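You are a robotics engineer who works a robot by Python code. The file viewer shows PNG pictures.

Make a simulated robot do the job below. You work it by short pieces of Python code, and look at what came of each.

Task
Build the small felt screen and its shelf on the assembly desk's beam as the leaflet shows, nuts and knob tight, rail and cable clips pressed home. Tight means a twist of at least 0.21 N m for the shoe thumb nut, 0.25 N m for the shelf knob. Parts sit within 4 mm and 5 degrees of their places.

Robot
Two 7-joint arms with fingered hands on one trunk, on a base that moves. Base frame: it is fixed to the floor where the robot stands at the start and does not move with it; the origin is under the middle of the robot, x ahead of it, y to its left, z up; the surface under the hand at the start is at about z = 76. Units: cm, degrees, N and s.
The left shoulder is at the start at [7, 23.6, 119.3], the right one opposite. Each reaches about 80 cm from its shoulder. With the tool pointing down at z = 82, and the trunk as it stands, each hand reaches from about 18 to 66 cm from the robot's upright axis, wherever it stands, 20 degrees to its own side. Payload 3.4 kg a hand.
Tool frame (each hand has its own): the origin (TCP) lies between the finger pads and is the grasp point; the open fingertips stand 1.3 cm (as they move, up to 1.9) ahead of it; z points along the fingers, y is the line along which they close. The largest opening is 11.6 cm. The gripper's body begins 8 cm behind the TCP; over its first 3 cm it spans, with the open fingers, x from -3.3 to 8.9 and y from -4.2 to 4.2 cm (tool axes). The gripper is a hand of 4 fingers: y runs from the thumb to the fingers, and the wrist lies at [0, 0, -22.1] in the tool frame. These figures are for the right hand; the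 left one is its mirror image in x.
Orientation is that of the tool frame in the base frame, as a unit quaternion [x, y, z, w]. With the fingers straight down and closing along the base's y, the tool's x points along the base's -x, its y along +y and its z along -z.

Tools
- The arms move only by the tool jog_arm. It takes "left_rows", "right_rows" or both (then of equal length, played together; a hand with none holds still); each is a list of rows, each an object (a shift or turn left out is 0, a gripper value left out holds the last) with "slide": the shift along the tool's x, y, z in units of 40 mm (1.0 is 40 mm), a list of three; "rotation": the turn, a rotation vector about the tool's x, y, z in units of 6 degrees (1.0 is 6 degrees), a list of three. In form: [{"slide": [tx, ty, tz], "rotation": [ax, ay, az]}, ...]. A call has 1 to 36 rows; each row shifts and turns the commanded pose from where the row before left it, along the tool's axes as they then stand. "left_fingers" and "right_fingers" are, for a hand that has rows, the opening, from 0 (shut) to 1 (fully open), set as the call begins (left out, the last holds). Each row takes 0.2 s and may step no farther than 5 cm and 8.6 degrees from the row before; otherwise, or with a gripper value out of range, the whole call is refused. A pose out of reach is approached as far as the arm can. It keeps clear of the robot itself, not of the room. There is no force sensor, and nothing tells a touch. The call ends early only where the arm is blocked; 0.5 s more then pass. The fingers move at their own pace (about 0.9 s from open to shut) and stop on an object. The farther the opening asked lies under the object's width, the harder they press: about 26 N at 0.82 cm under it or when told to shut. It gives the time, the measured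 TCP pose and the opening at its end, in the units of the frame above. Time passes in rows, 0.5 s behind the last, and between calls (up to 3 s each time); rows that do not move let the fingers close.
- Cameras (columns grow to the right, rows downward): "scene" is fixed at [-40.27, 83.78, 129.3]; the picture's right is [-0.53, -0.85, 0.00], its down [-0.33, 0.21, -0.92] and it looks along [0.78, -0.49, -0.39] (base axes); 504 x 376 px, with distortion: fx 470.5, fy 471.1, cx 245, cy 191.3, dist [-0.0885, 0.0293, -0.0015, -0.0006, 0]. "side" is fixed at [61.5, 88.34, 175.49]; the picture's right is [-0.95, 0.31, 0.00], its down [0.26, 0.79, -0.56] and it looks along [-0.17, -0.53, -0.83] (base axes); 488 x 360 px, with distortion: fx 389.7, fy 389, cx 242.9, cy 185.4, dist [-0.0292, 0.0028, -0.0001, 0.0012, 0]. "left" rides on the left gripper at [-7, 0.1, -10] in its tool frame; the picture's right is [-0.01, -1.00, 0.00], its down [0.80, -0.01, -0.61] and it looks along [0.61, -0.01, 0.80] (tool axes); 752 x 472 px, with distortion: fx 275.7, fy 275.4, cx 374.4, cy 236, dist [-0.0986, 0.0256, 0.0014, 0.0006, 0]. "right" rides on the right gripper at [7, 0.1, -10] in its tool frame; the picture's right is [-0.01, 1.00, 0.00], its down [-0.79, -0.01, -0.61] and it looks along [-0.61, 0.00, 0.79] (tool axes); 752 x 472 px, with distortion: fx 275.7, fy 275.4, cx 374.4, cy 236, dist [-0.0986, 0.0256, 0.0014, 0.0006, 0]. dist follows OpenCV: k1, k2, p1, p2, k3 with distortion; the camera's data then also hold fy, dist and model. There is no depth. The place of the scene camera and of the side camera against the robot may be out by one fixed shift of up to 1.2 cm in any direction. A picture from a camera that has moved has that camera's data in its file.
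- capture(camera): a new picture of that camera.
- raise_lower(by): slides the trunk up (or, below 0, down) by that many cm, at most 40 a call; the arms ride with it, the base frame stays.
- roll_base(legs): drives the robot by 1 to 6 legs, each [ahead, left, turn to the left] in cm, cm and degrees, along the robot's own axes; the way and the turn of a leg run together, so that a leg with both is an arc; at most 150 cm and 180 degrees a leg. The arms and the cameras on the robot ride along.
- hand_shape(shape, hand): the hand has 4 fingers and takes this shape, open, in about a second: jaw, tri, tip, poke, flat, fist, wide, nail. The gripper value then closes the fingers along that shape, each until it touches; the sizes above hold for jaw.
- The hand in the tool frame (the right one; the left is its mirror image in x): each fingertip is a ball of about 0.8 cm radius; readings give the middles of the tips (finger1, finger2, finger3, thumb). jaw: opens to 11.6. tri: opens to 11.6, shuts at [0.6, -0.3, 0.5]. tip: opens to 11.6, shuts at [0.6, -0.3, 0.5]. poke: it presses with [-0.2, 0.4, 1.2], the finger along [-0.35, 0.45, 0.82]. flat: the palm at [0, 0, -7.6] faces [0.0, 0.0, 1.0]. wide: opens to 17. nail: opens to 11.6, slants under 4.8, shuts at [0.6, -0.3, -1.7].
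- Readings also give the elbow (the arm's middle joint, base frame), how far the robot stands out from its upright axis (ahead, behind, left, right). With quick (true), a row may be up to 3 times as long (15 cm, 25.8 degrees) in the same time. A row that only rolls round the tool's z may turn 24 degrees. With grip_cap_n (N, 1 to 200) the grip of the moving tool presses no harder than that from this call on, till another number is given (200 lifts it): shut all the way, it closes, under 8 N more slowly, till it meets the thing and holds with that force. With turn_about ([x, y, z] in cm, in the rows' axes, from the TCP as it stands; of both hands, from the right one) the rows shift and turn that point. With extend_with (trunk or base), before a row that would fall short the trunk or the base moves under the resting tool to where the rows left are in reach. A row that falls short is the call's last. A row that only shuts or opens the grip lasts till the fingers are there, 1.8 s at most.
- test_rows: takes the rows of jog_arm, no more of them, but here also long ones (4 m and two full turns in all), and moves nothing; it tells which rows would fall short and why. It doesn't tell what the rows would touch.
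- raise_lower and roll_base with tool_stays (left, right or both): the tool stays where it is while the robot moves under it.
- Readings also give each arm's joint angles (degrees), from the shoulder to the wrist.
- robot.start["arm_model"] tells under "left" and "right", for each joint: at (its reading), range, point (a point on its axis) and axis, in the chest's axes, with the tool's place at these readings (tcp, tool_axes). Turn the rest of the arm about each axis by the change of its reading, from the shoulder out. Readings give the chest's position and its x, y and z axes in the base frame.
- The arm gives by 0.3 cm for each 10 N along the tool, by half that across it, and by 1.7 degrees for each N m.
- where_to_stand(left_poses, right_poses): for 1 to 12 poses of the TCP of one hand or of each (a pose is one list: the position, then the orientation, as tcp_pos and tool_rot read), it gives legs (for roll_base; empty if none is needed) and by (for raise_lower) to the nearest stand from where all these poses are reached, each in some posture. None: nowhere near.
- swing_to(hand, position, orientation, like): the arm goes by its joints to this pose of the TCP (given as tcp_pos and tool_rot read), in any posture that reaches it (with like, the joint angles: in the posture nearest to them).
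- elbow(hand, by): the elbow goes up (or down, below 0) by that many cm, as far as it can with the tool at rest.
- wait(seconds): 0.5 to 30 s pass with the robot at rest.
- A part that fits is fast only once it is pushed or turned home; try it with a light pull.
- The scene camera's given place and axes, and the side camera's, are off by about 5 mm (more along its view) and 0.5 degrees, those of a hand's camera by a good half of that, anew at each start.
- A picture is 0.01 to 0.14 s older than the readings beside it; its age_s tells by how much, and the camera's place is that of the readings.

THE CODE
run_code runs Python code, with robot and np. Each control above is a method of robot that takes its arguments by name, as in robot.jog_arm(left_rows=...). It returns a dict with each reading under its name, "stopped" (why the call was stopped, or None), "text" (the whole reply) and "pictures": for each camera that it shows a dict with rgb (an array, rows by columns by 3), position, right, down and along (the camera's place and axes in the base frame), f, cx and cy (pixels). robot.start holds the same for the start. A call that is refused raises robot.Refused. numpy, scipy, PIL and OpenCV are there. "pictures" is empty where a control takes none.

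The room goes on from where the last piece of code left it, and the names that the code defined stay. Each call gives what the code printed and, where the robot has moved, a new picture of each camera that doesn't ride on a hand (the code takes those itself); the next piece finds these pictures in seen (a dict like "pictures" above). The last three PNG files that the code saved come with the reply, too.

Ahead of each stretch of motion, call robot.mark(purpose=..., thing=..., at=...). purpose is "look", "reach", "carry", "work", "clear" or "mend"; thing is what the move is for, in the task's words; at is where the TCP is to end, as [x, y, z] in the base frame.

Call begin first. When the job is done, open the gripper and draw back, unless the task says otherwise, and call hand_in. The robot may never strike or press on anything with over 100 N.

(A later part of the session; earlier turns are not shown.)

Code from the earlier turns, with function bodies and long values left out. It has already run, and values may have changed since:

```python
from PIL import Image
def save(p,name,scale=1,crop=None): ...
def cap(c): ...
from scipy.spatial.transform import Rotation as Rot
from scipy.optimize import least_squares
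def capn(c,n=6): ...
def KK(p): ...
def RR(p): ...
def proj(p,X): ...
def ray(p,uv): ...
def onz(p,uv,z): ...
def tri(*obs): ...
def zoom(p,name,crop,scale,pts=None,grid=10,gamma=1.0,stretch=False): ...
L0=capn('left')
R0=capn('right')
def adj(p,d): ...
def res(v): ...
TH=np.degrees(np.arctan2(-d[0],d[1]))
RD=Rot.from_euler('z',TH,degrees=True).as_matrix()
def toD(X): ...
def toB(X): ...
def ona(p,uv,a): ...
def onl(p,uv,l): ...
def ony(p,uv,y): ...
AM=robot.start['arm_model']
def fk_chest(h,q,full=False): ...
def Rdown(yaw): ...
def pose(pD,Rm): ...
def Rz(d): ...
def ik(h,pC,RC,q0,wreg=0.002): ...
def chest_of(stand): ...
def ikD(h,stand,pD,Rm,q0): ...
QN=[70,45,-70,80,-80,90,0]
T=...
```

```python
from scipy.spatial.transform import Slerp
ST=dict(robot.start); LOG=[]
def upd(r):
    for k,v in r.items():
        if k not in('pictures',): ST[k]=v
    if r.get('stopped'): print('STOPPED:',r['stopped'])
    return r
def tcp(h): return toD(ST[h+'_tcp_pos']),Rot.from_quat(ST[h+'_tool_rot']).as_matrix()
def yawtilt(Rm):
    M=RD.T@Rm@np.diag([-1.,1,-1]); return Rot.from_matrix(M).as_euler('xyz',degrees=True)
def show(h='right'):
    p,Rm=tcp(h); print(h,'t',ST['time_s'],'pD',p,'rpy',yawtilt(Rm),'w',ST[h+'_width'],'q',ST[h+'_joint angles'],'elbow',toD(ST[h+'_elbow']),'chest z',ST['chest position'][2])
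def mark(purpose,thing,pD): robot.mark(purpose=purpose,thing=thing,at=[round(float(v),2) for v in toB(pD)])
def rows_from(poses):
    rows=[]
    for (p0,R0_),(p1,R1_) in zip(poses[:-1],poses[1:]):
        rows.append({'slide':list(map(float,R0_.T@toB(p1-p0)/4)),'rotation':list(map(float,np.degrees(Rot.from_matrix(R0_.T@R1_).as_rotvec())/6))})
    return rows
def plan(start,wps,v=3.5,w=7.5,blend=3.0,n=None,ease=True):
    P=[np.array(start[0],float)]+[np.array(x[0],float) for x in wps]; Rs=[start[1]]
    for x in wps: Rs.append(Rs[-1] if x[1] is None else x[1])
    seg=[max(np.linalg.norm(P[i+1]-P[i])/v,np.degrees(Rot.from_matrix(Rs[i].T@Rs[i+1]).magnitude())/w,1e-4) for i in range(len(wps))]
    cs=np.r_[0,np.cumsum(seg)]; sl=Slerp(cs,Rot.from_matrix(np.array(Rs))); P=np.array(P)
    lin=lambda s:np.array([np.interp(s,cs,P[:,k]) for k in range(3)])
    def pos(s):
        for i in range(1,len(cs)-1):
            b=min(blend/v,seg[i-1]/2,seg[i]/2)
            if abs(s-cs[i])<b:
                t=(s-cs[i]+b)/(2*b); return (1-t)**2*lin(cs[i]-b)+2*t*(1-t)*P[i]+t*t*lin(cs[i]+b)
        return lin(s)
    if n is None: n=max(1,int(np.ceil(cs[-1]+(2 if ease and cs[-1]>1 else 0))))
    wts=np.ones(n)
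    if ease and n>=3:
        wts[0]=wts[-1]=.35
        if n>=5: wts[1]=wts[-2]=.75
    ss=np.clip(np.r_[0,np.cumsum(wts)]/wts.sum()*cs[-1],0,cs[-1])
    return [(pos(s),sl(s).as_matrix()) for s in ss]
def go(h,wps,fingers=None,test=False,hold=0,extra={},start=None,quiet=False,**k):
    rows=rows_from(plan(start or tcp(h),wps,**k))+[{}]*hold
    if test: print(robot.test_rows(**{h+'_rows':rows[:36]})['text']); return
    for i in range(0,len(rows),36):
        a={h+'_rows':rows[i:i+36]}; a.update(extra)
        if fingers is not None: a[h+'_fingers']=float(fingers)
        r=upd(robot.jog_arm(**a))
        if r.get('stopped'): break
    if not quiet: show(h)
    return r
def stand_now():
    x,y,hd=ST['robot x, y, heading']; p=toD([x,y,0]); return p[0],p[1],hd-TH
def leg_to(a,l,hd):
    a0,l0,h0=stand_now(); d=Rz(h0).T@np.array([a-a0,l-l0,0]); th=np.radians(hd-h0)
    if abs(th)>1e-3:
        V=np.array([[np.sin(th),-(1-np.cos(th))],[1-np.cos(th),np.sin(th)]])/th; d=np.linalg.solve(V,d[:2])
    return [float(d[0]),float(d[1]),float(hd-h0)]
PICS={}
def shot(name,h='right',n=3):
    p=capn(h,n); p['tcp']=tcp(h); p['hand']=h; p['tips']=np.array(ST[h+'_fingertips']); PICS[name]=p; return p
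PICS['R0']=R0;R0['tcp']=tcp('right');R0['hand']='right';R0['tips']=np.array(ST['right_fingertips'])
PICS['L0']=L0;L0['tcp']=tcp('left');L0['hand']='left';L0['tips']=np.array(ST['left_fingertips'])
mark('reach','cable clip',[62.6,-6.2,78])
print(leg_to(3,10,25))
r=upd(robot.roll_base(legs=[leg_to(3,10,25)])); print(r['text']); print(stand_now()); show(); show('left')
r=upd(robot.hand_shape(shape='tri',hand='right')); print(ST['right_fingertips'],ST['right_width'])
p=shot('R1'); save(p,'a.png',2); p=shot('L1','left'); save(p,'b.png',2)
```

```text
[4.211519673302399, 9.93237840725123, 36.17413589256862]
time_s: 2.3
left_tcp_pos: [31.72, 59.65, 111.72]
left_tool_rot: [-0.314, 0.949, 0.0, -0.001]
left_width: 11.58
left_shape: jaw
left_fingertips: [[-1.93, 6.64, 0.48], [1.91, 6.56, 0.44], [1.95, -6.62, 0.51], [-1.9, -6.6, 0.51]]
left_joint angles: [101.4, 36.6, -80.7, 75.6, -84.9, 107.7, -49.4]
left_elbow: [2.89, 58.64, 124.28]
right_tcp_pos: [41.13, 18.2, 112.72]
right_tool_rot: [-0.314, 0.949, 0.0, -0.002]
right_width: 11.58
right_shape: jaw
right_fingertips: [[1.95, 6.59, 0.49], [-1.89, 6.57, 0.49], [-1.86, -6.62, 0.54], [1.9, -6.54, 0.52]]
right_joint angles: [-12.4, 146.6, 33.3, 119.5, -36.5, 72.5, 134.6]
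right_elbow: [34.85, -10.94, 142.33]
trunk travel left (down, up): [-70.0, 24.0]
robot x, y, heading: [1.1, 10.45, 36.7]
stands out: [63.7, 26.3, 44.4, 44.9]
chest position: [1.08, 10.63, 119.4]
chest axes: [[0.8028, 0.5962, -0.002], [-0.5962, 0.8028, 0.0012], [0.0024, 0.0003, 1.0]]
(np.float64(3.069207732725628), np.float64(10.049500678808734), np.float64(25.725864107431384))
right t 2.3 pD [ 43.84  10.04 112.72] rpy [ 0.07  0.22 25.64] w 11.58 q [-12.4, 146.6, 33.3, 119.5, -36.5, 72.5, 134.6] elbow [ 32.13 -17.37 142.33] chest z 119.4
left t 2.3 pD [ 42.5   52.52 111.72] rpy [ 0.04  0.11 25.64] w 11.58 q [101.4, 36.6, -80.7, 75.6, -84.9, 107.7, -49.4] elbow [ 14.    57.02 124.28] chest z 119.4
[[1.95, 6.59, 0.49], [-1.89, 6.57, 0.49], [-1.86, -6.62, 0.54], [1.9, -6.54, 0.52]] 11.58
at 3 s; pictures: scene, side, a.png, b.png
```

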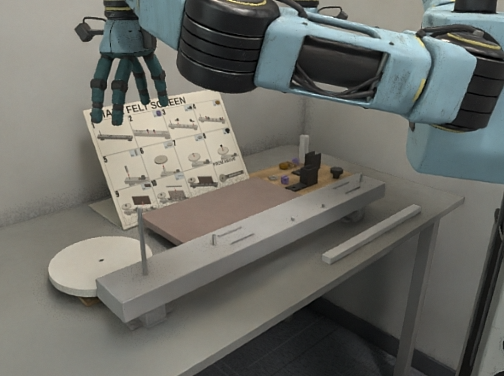

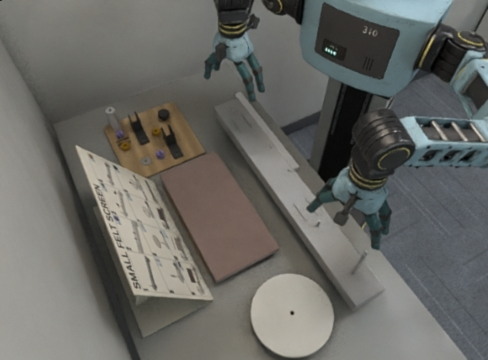

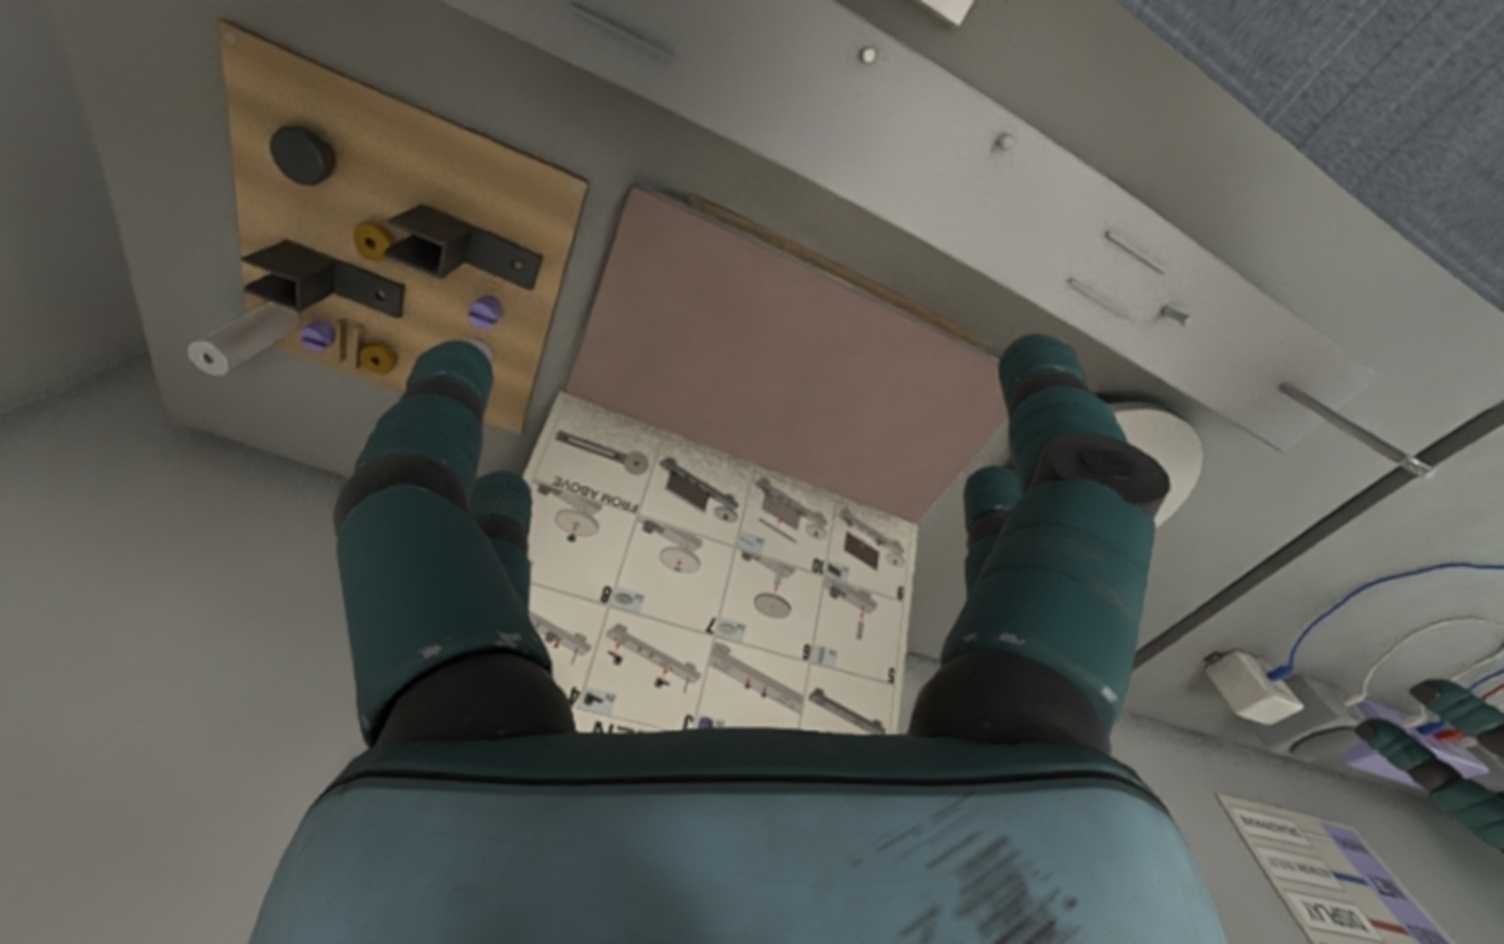

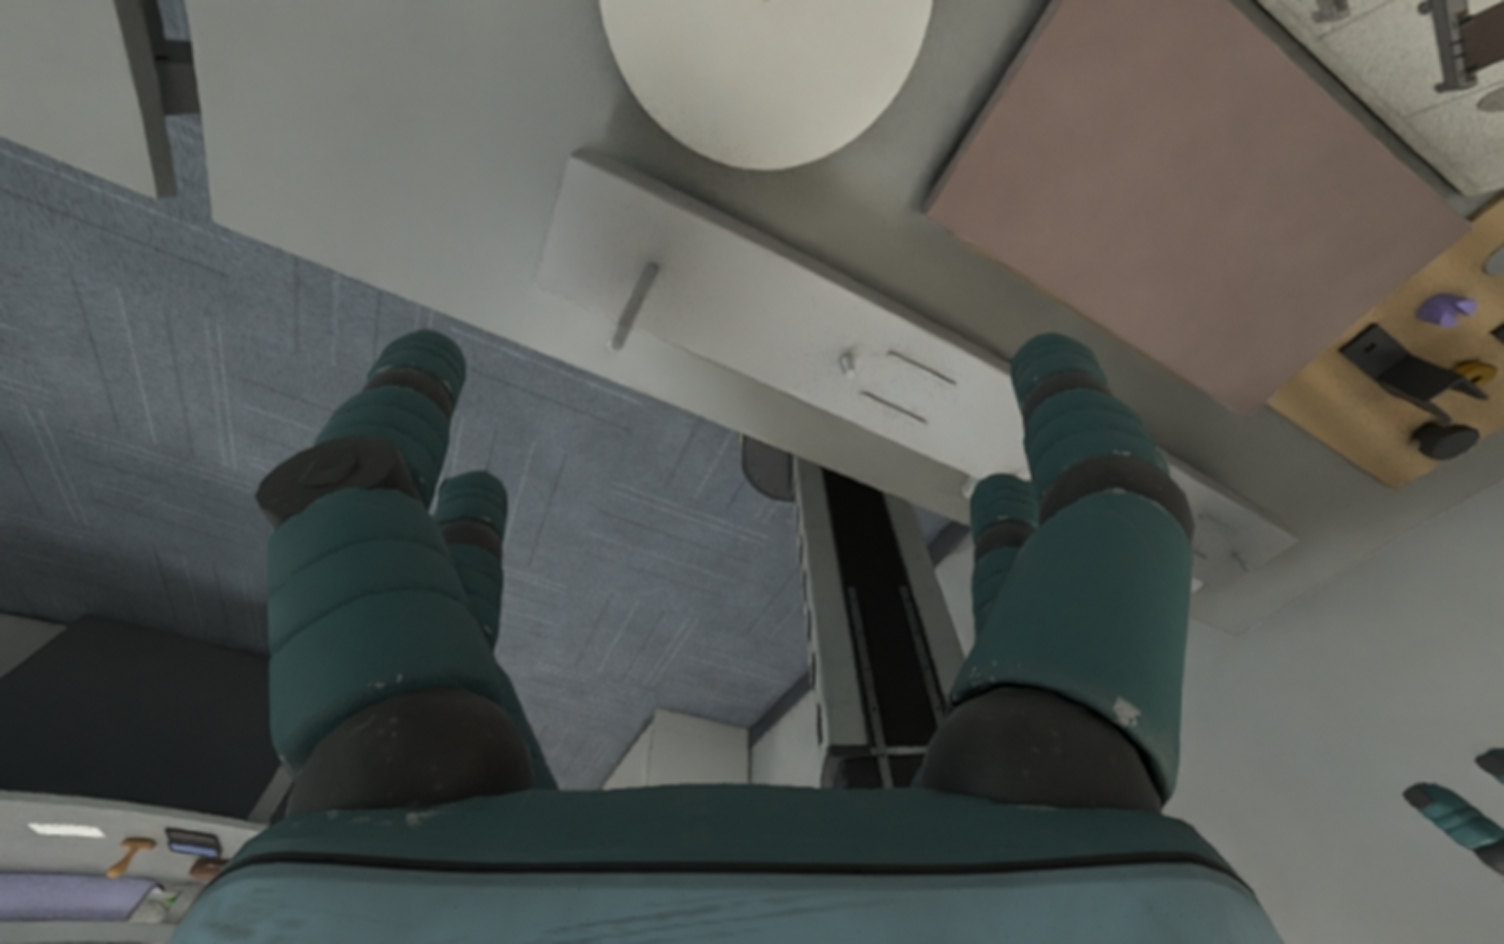

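```python
R1=shot('R1',n=10)
im=zoom(R1,None,(255,190,465,375),7,grid=0,gamma=1.0); Image.fromarray(im[::-1,::-1].copy()).save('a.png')
zoom(R1,'b.png',(85,0,305,225),6.5,gamma=.8)
zoom(R1,'c.png',(410,0,740,250),4.5,gamma=1,stretch=True)
```

```text
at 3 s; pictures: a.png, b.png, c.png
```

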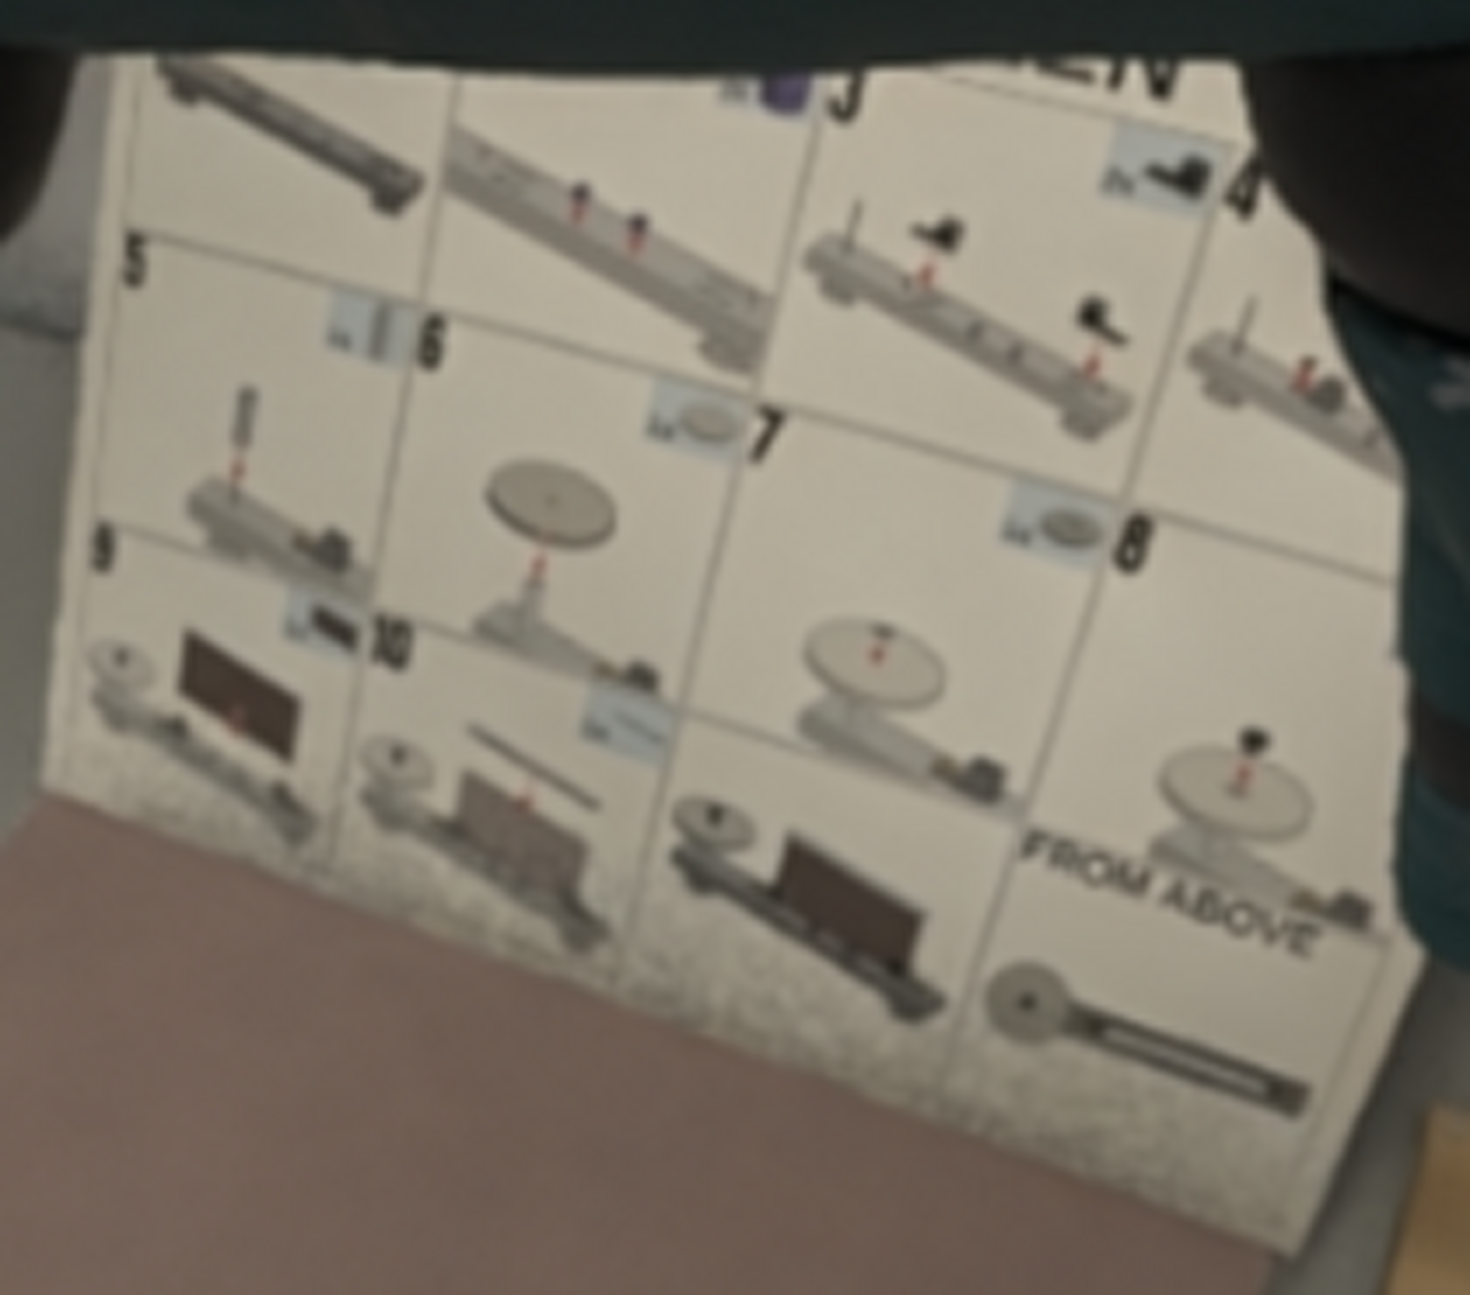

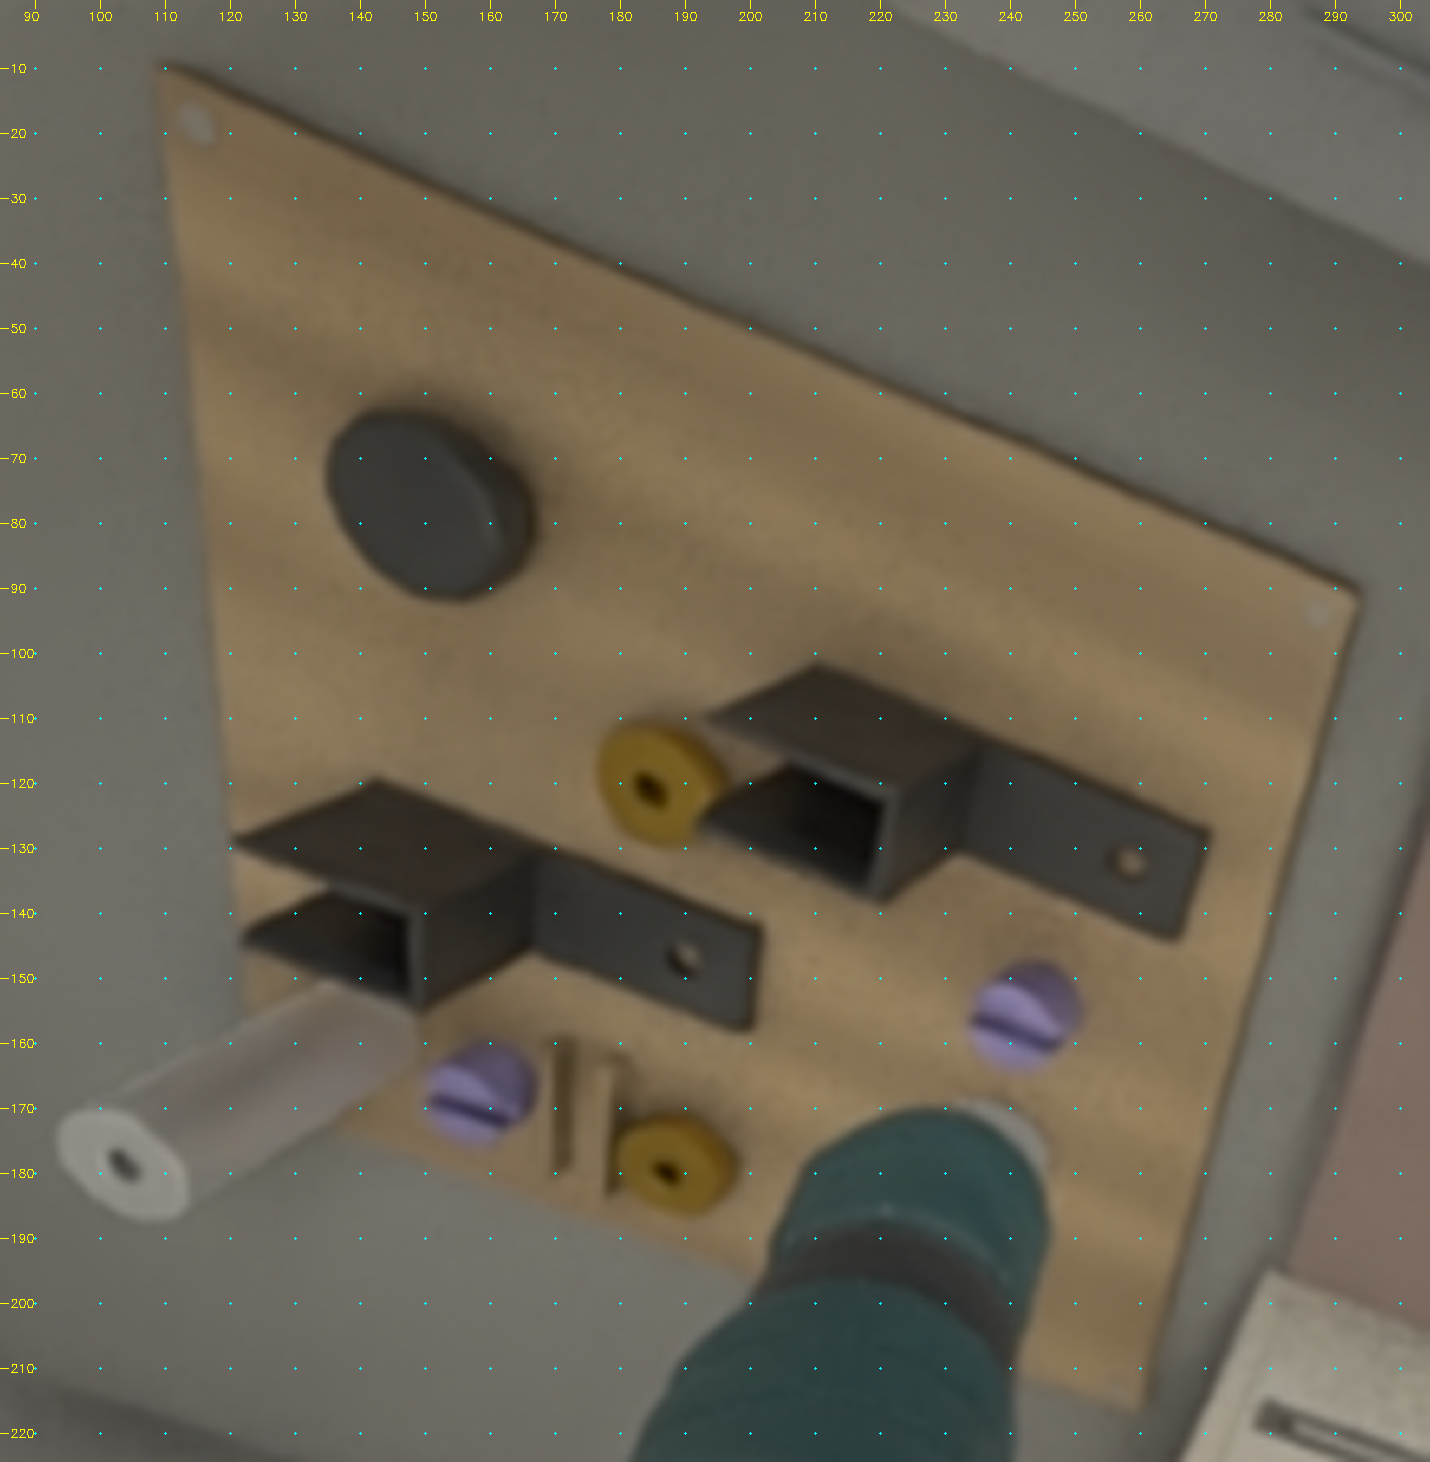

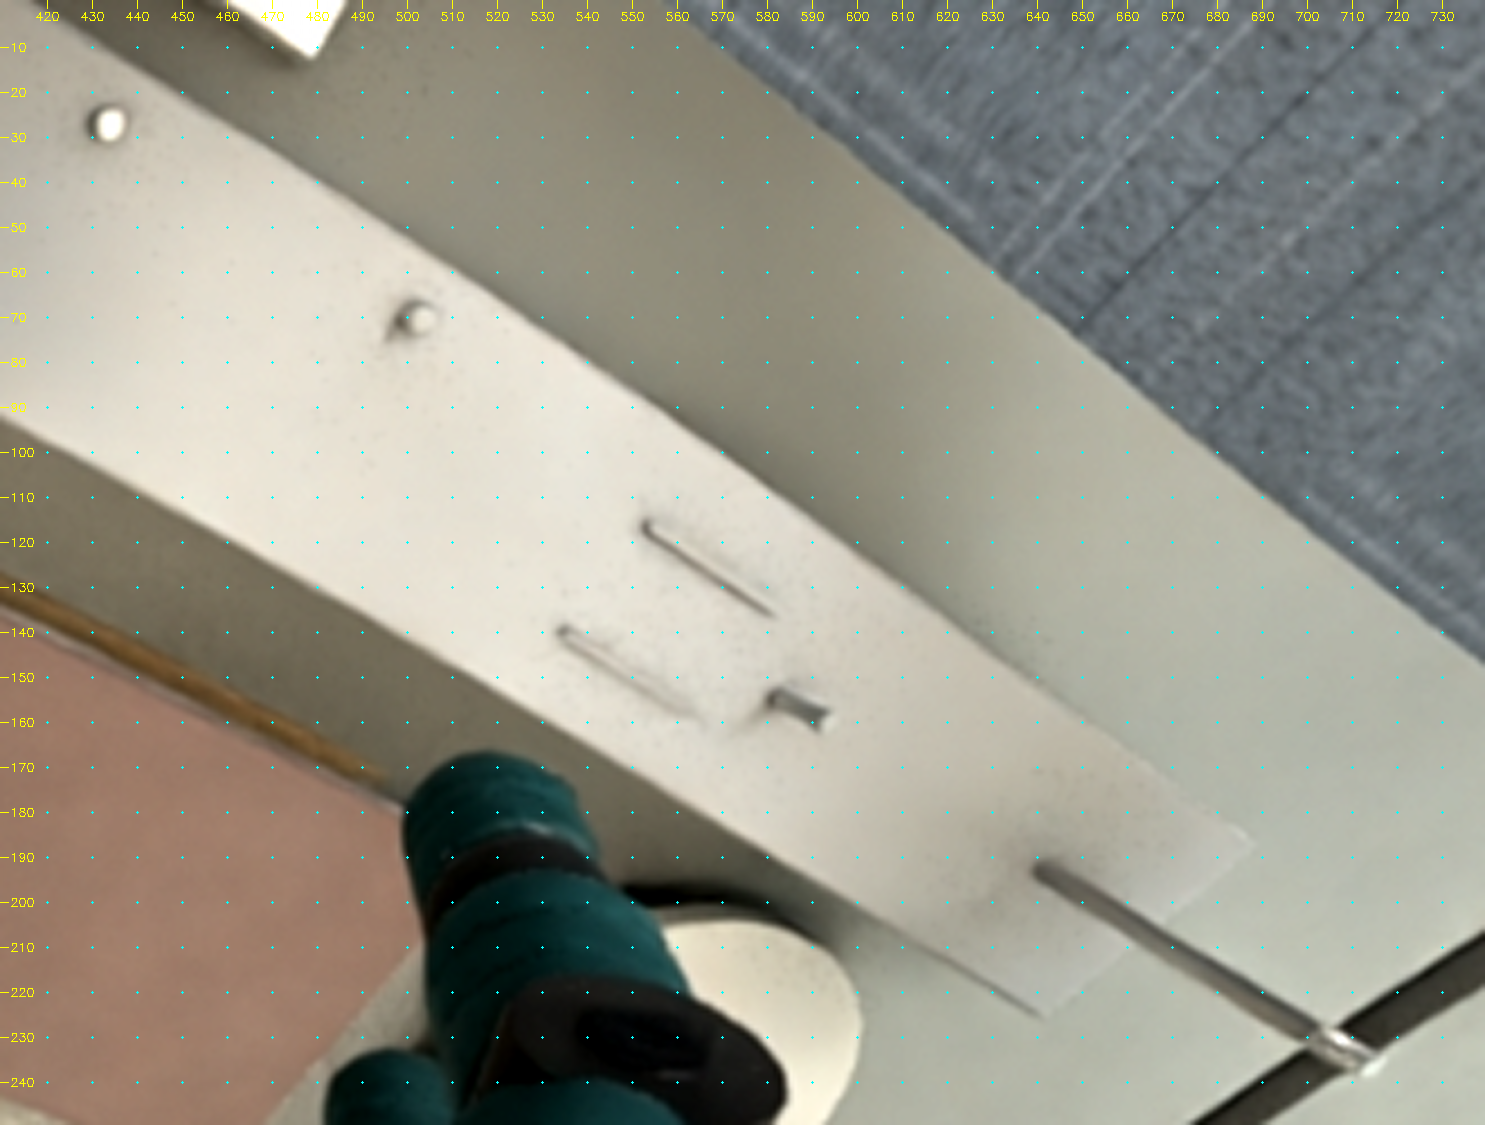

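```python
def stand4(): return tuple(stand_now())+(ST['chest position'][2],)
def chestRT():
    return np.array(ST['chest position']),np.array(ST['chest axes']).T
def fkD(h,q):
    c,Rc=chestRT(); T,A,pts,_=fk_chest(h,q,True); return toD(Rc@T+c),Rc@A,toD(pts@Rc.T+c)
print(fkD('right',ST['right_joint angles'])[0],tcp('right')[0])
for tgt,yaw in [([60,-4,100],90),([60,-4,100],180)]:
    q,e,el=ikD('right',stand4(),tgt,Rdown(yaw),[70,60,-70,80,-90,90,0]); print(q,e,el)
    q0=np.array(ST['right_joint angles'])
    for t in np.linspace(0,1,9):
        p,A,pts=fkD('right',q0+(q-q0)*t); print(np.round(p),np.round(toD(A[:,2]),2),'elbow',np.round(pts[3]),'wrist',np.round(pts[5]))
```

```text
[ 43.6   10.01 112.77] [ 44.    10.17 112.75]
[ 74.54  72.5  -67.08 101.62 -92.84  99.02  53.7 ] 0.0008504932730838595 [ 39.93 -26.48 117.53]
[ 44.  10. 113.] [-0.  0. -1.] elbow [ 32. -17. 142.] wrist [ 44.  10. 135.]
[ 49.   4. 116.] [ 0.1   0.06 -0.99] elbow [ 30. -23. 140.] wrist [ 47.   2. 138.]
[ 53.  -3. 116.] [ 0.14  0.11 -0.98] elbow [ 29. -27. 137.] wrist [ 50.  -5. 138.]
[ 55.  -8. 115.] [ 0.15  0.15 -0.98] elbow [ 28. -31. 132.] wrist [ 52. -12. 137.]
[ 56. -11. 112.] [ 0.12  0.19 -0.97] elbow [ 29. -32. 128.] wrist [ 54. -15. 133.]
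[ 57. -12. 108.] [ 0.07  0.21 -0.98] elbow [ 31. -33. 124.] wrist [ 56. -16. 129.]
[ 58. -10. 104.] [ 0.01  0.19 -0.98] elbow [ 33. -32. 120.] wrist [ 58. -14. 126.]
[ 59.  -7. 101.] [-0.02  0.12 -0.99] elbow [ 37. -30. 118.] wrist [ 59. -10. 123.]
[ 60.  -4. 100.] [-0. -0. -1.] elbow [ 40. -26. 117.] wrist [ 60.  -4. 122.]
[ 75.06  72.55 -67.69 101.59 -92.7   98.87 -36.31] 0.00041758567948558216 [ 39.93 -26.49 117.6 ]
[ 44.  10. 113.] [-0.  0. -1.] elbow [ 32. -17. 142.] wrist [ 44.  10. 135.]
[ 49.   4. 116.] [ 0.1   0.06 -0.99] elbow [ 30. -23. 140.] wrist [ 47.   2. 138.]
[ 53.  -3. 116.] [ 0.14  0.11 -0.98] elbow [ 29. -27. 137.] wrist [ 50.  -5. 138.]
[ 55.  -8. 115.] [ 0.15  0.16 -0.98] elbow [ 28. -31. 132.] wrist [ 52. -12. 136.]
[ 56. -11. 112.] [ 0.12  0.19 -0.97] elbow [ 29. -33. 128.] wrist [ 54. -16. 133.]
[ 57. -12. 108.] [ 0.07  0.21 -0.98] elbow [ 31. -33. 124.] wrist [ 56. -16. 129.]
[ 58. -10. 104.] [ 0.01  0.19 -0.98] elbow [ 33. -32. 120.] wrist [ 58. -14. 126.]
[ 59.  -7. 101.] [-0.02  0.12 -0.99] elbow [ 37. -30. 118.] wrist [ 59. -10. 123.]
[ 60.  -4. 100.] [-0. -0. -1.] elbow [ 40. -26. 118.] wrist [ 60.  -4. 122.]
at 3 s; pictures: none, as the robot has not moved
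```

```python
def swing(h,pD,Rm,like):
    r=upd(robot.swing_to(hand=h,position=list(map(float,toB(pD))),orientation=list(map(float,Rot.from_matrix(Rm).as_quat())),like=list(map(float,like)))); show(h); return r
q,e,el=ikD('right',stand4(),[61,-5.5,97],Rdown(90),[68,62,-72,90,-98,90,46]); print(q,el)
swing('right',[61,-5.5,97],Rdown(90),q)
p=shot('R2'); save(p,'a.png',2)
go('right',[([62.3,-5.6,87],Rdown(90))],fingers=3.6/11.6,hold=1)
print(ST['right_fingertips'])
p=shot('R3'); save(p,'b.png',2)
```

```text
[ 71.19  73.75 -68.38  99.45 -94.48  94.43  50.27] [ 39.45 -26.96 117.02]
right t 6.4 pD [61.13 -5.57 96.93] rpy [-0.18 -0.15 89.99] w 11.58 q [64.7, 74.0, -61.3, 100.6, -96.1, 95.0, 50.3] elbow [ 39.   -26.98 116.37] chest z 119.73
right t 8.3 pD [62.07 -5.5  86.88] rpy [ 0.35  0.29 89.9 ] w 3.26 q [55.8, 69.7, -66.0, 93.5, -101.9, 82.5, 47.8] elbow [ 39.76 -25.75 113.87] chest z 119.73
[[1.94, 2.41, 0.43], [-1.87, 2.39, 0.4], [-1.93, -2.33, 0.39], [1.89, -2.33, 0.37]]
at 8 s; pictures: scene, side, a.png, b.png
```

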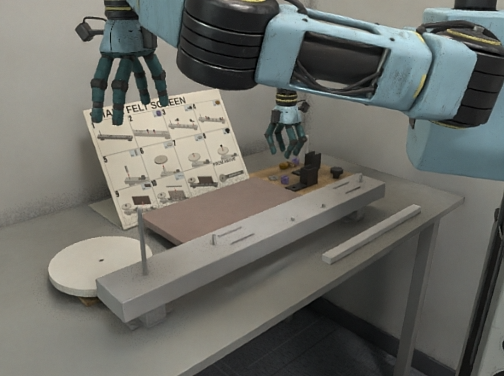

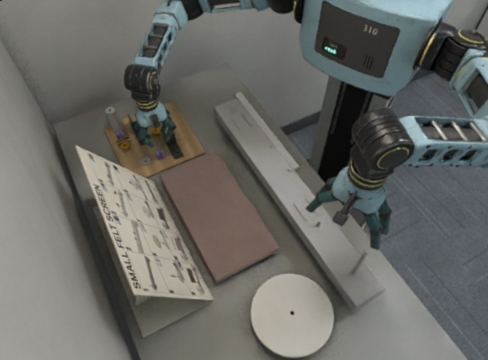

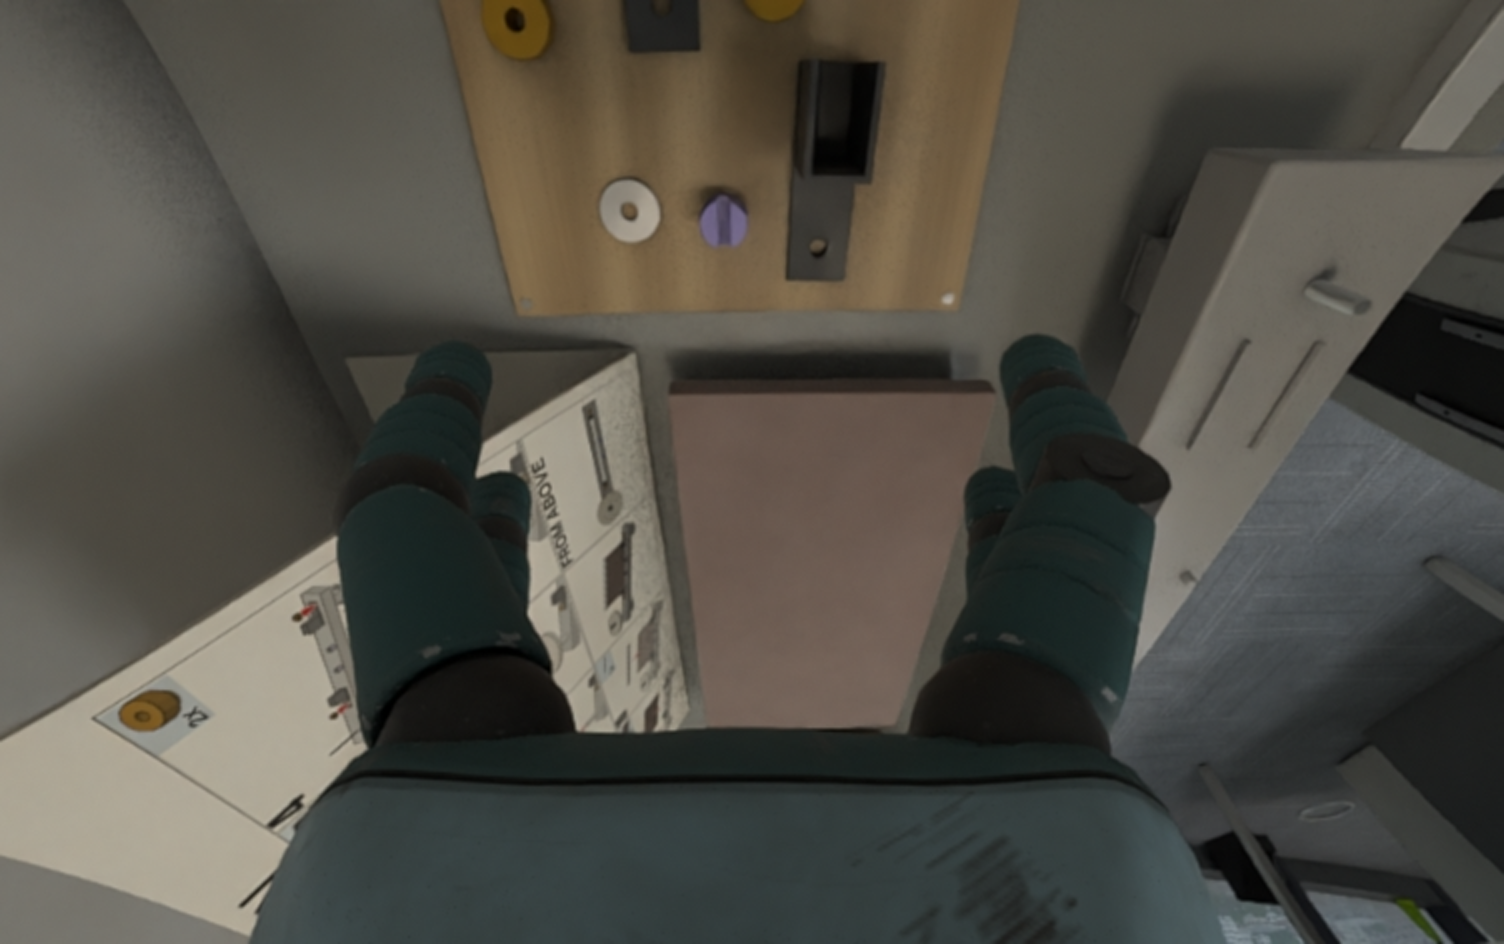

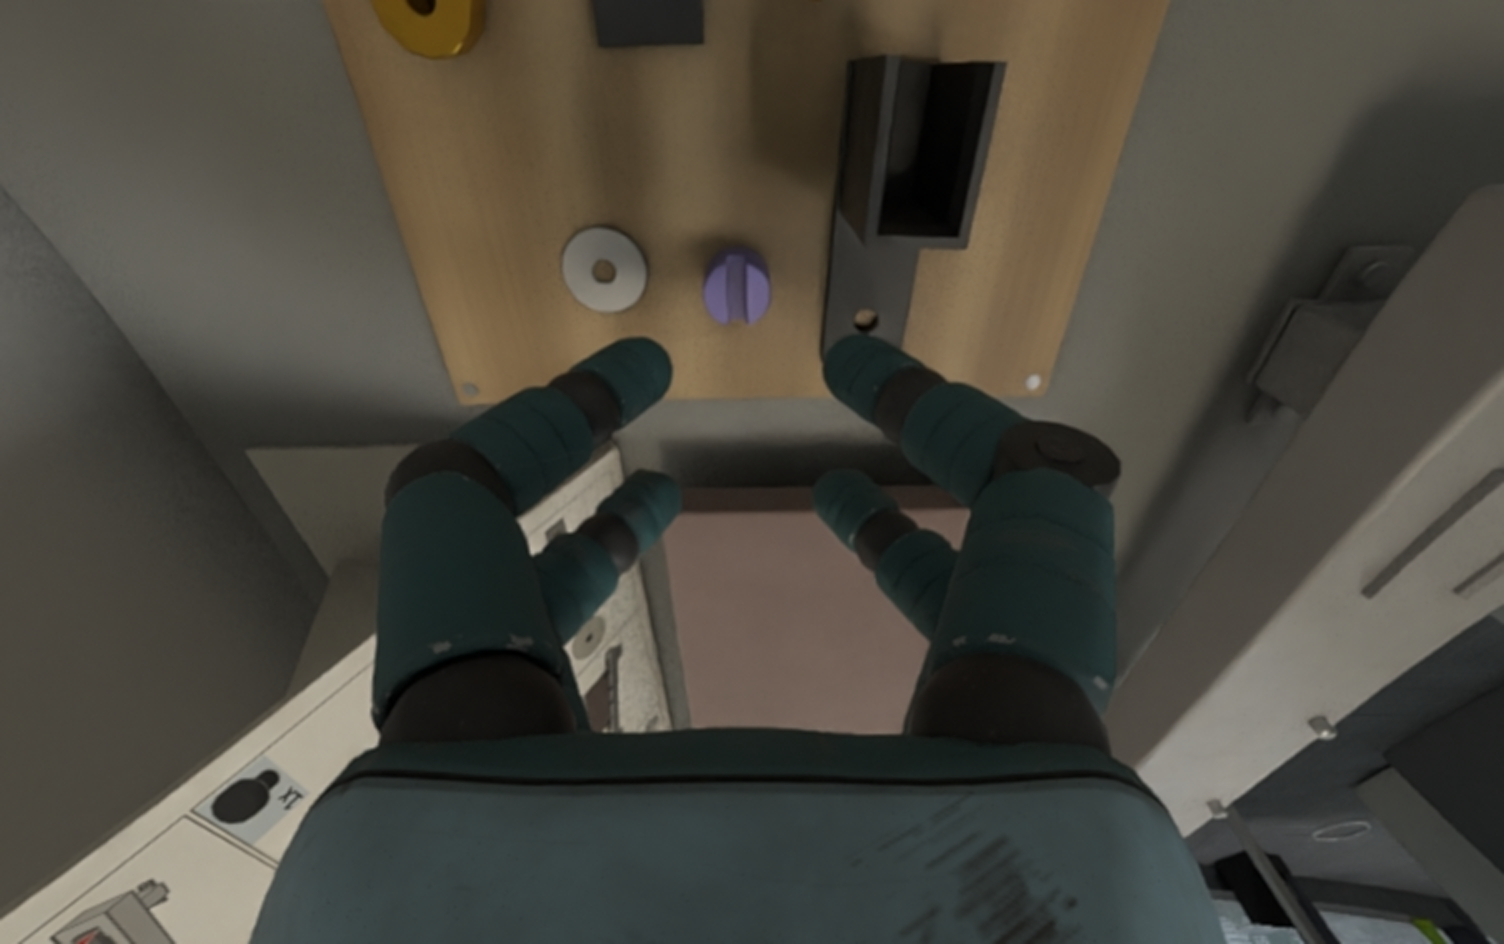

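```python
print(ST['right_shape'])
for n in ['R0','R1','R2','R3','L0','L1']:
    p=PICS[n]; t,Rm=p['tcp']; print(n,Rm.T@(p['position']-toB(t)),np.round((RR(p)@Rm).ravel(),4).tolist())
R2,R3=PICS['R2'],PICS['R3']
def tooltoB(p,x): t,Rm=p['tcp']; return toB(t)+np.atleast_2d(x)@Rm.T
def ballpts(p,c,r=.8,n=40):
    c=np.array(c);d=c-p['position'];L_=np.linalg.norm(d);d=d/L_;u=np.cross(d,[0.3,1,0.1]);u/=np.linalg.norm(u);v=np.cross(d,u)
    a=np.linspace(0,2*np.pi,n,endpoint=False); return proj(p,c-d*r*r/L_+r*np.sqrt(1-r*r/L_**2)*(np.outer(np.cos(a),u)+np.outer(np.sin(a),v)))
pts=np.vstack([ballpts(R3,c) for c in tooltoB(R3,R3['tips'])])
zoom(R3,'a.png',(270,100,470,290),7,pts=pts,gamma=.7)
zoom(R2,'b.png',(230,0,500,205),5.5,gamma=.7)
zoom(R3,'c.png',(400,10,540,210),7,gamma=.6)
```

```text
tri
R0 [  7.04   0.01 -10.02] [-0.0081, 1.0, -0.0032, -0.795, -0.0084, -0.6066, -0.6066, -0.0023, 0.795]
R1 [  7.01   0.22 -10.02] [-0.0087, 1.0, -0.0021, -0.7952, -0.0082, -0.6063, -0.6063, -0.0036, 0.7952]
R2 [  6.87   0.2  -10.05] [-0.0101, 0.9999, 0.001, -0.7953, -0.0074, -0.6062, -0.6062, -0.007, 0.7953]
R3 [  6.98   0.18 -10.25] [-0.0092, 1.0, 0.0013, -0.7948, -0.0066, -0.6069, -0.6068, -0.0066, 0.7948]
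L0 [ -6.77  -0.12 -10.06] [-0.0098, -1.0, -0.0003, 0.7946, -0.0076, -0.607, 0.607, -0.0061, 0.7947]
L1 [-6.72  0.05 -9.91] [-0.0098, -1.0, -0.0018, 0.7954, -0.0067, -0.606, 0.606, -0.0074, 0.7954]
at 8 s; pictures: a.png, b.png, c.png
```

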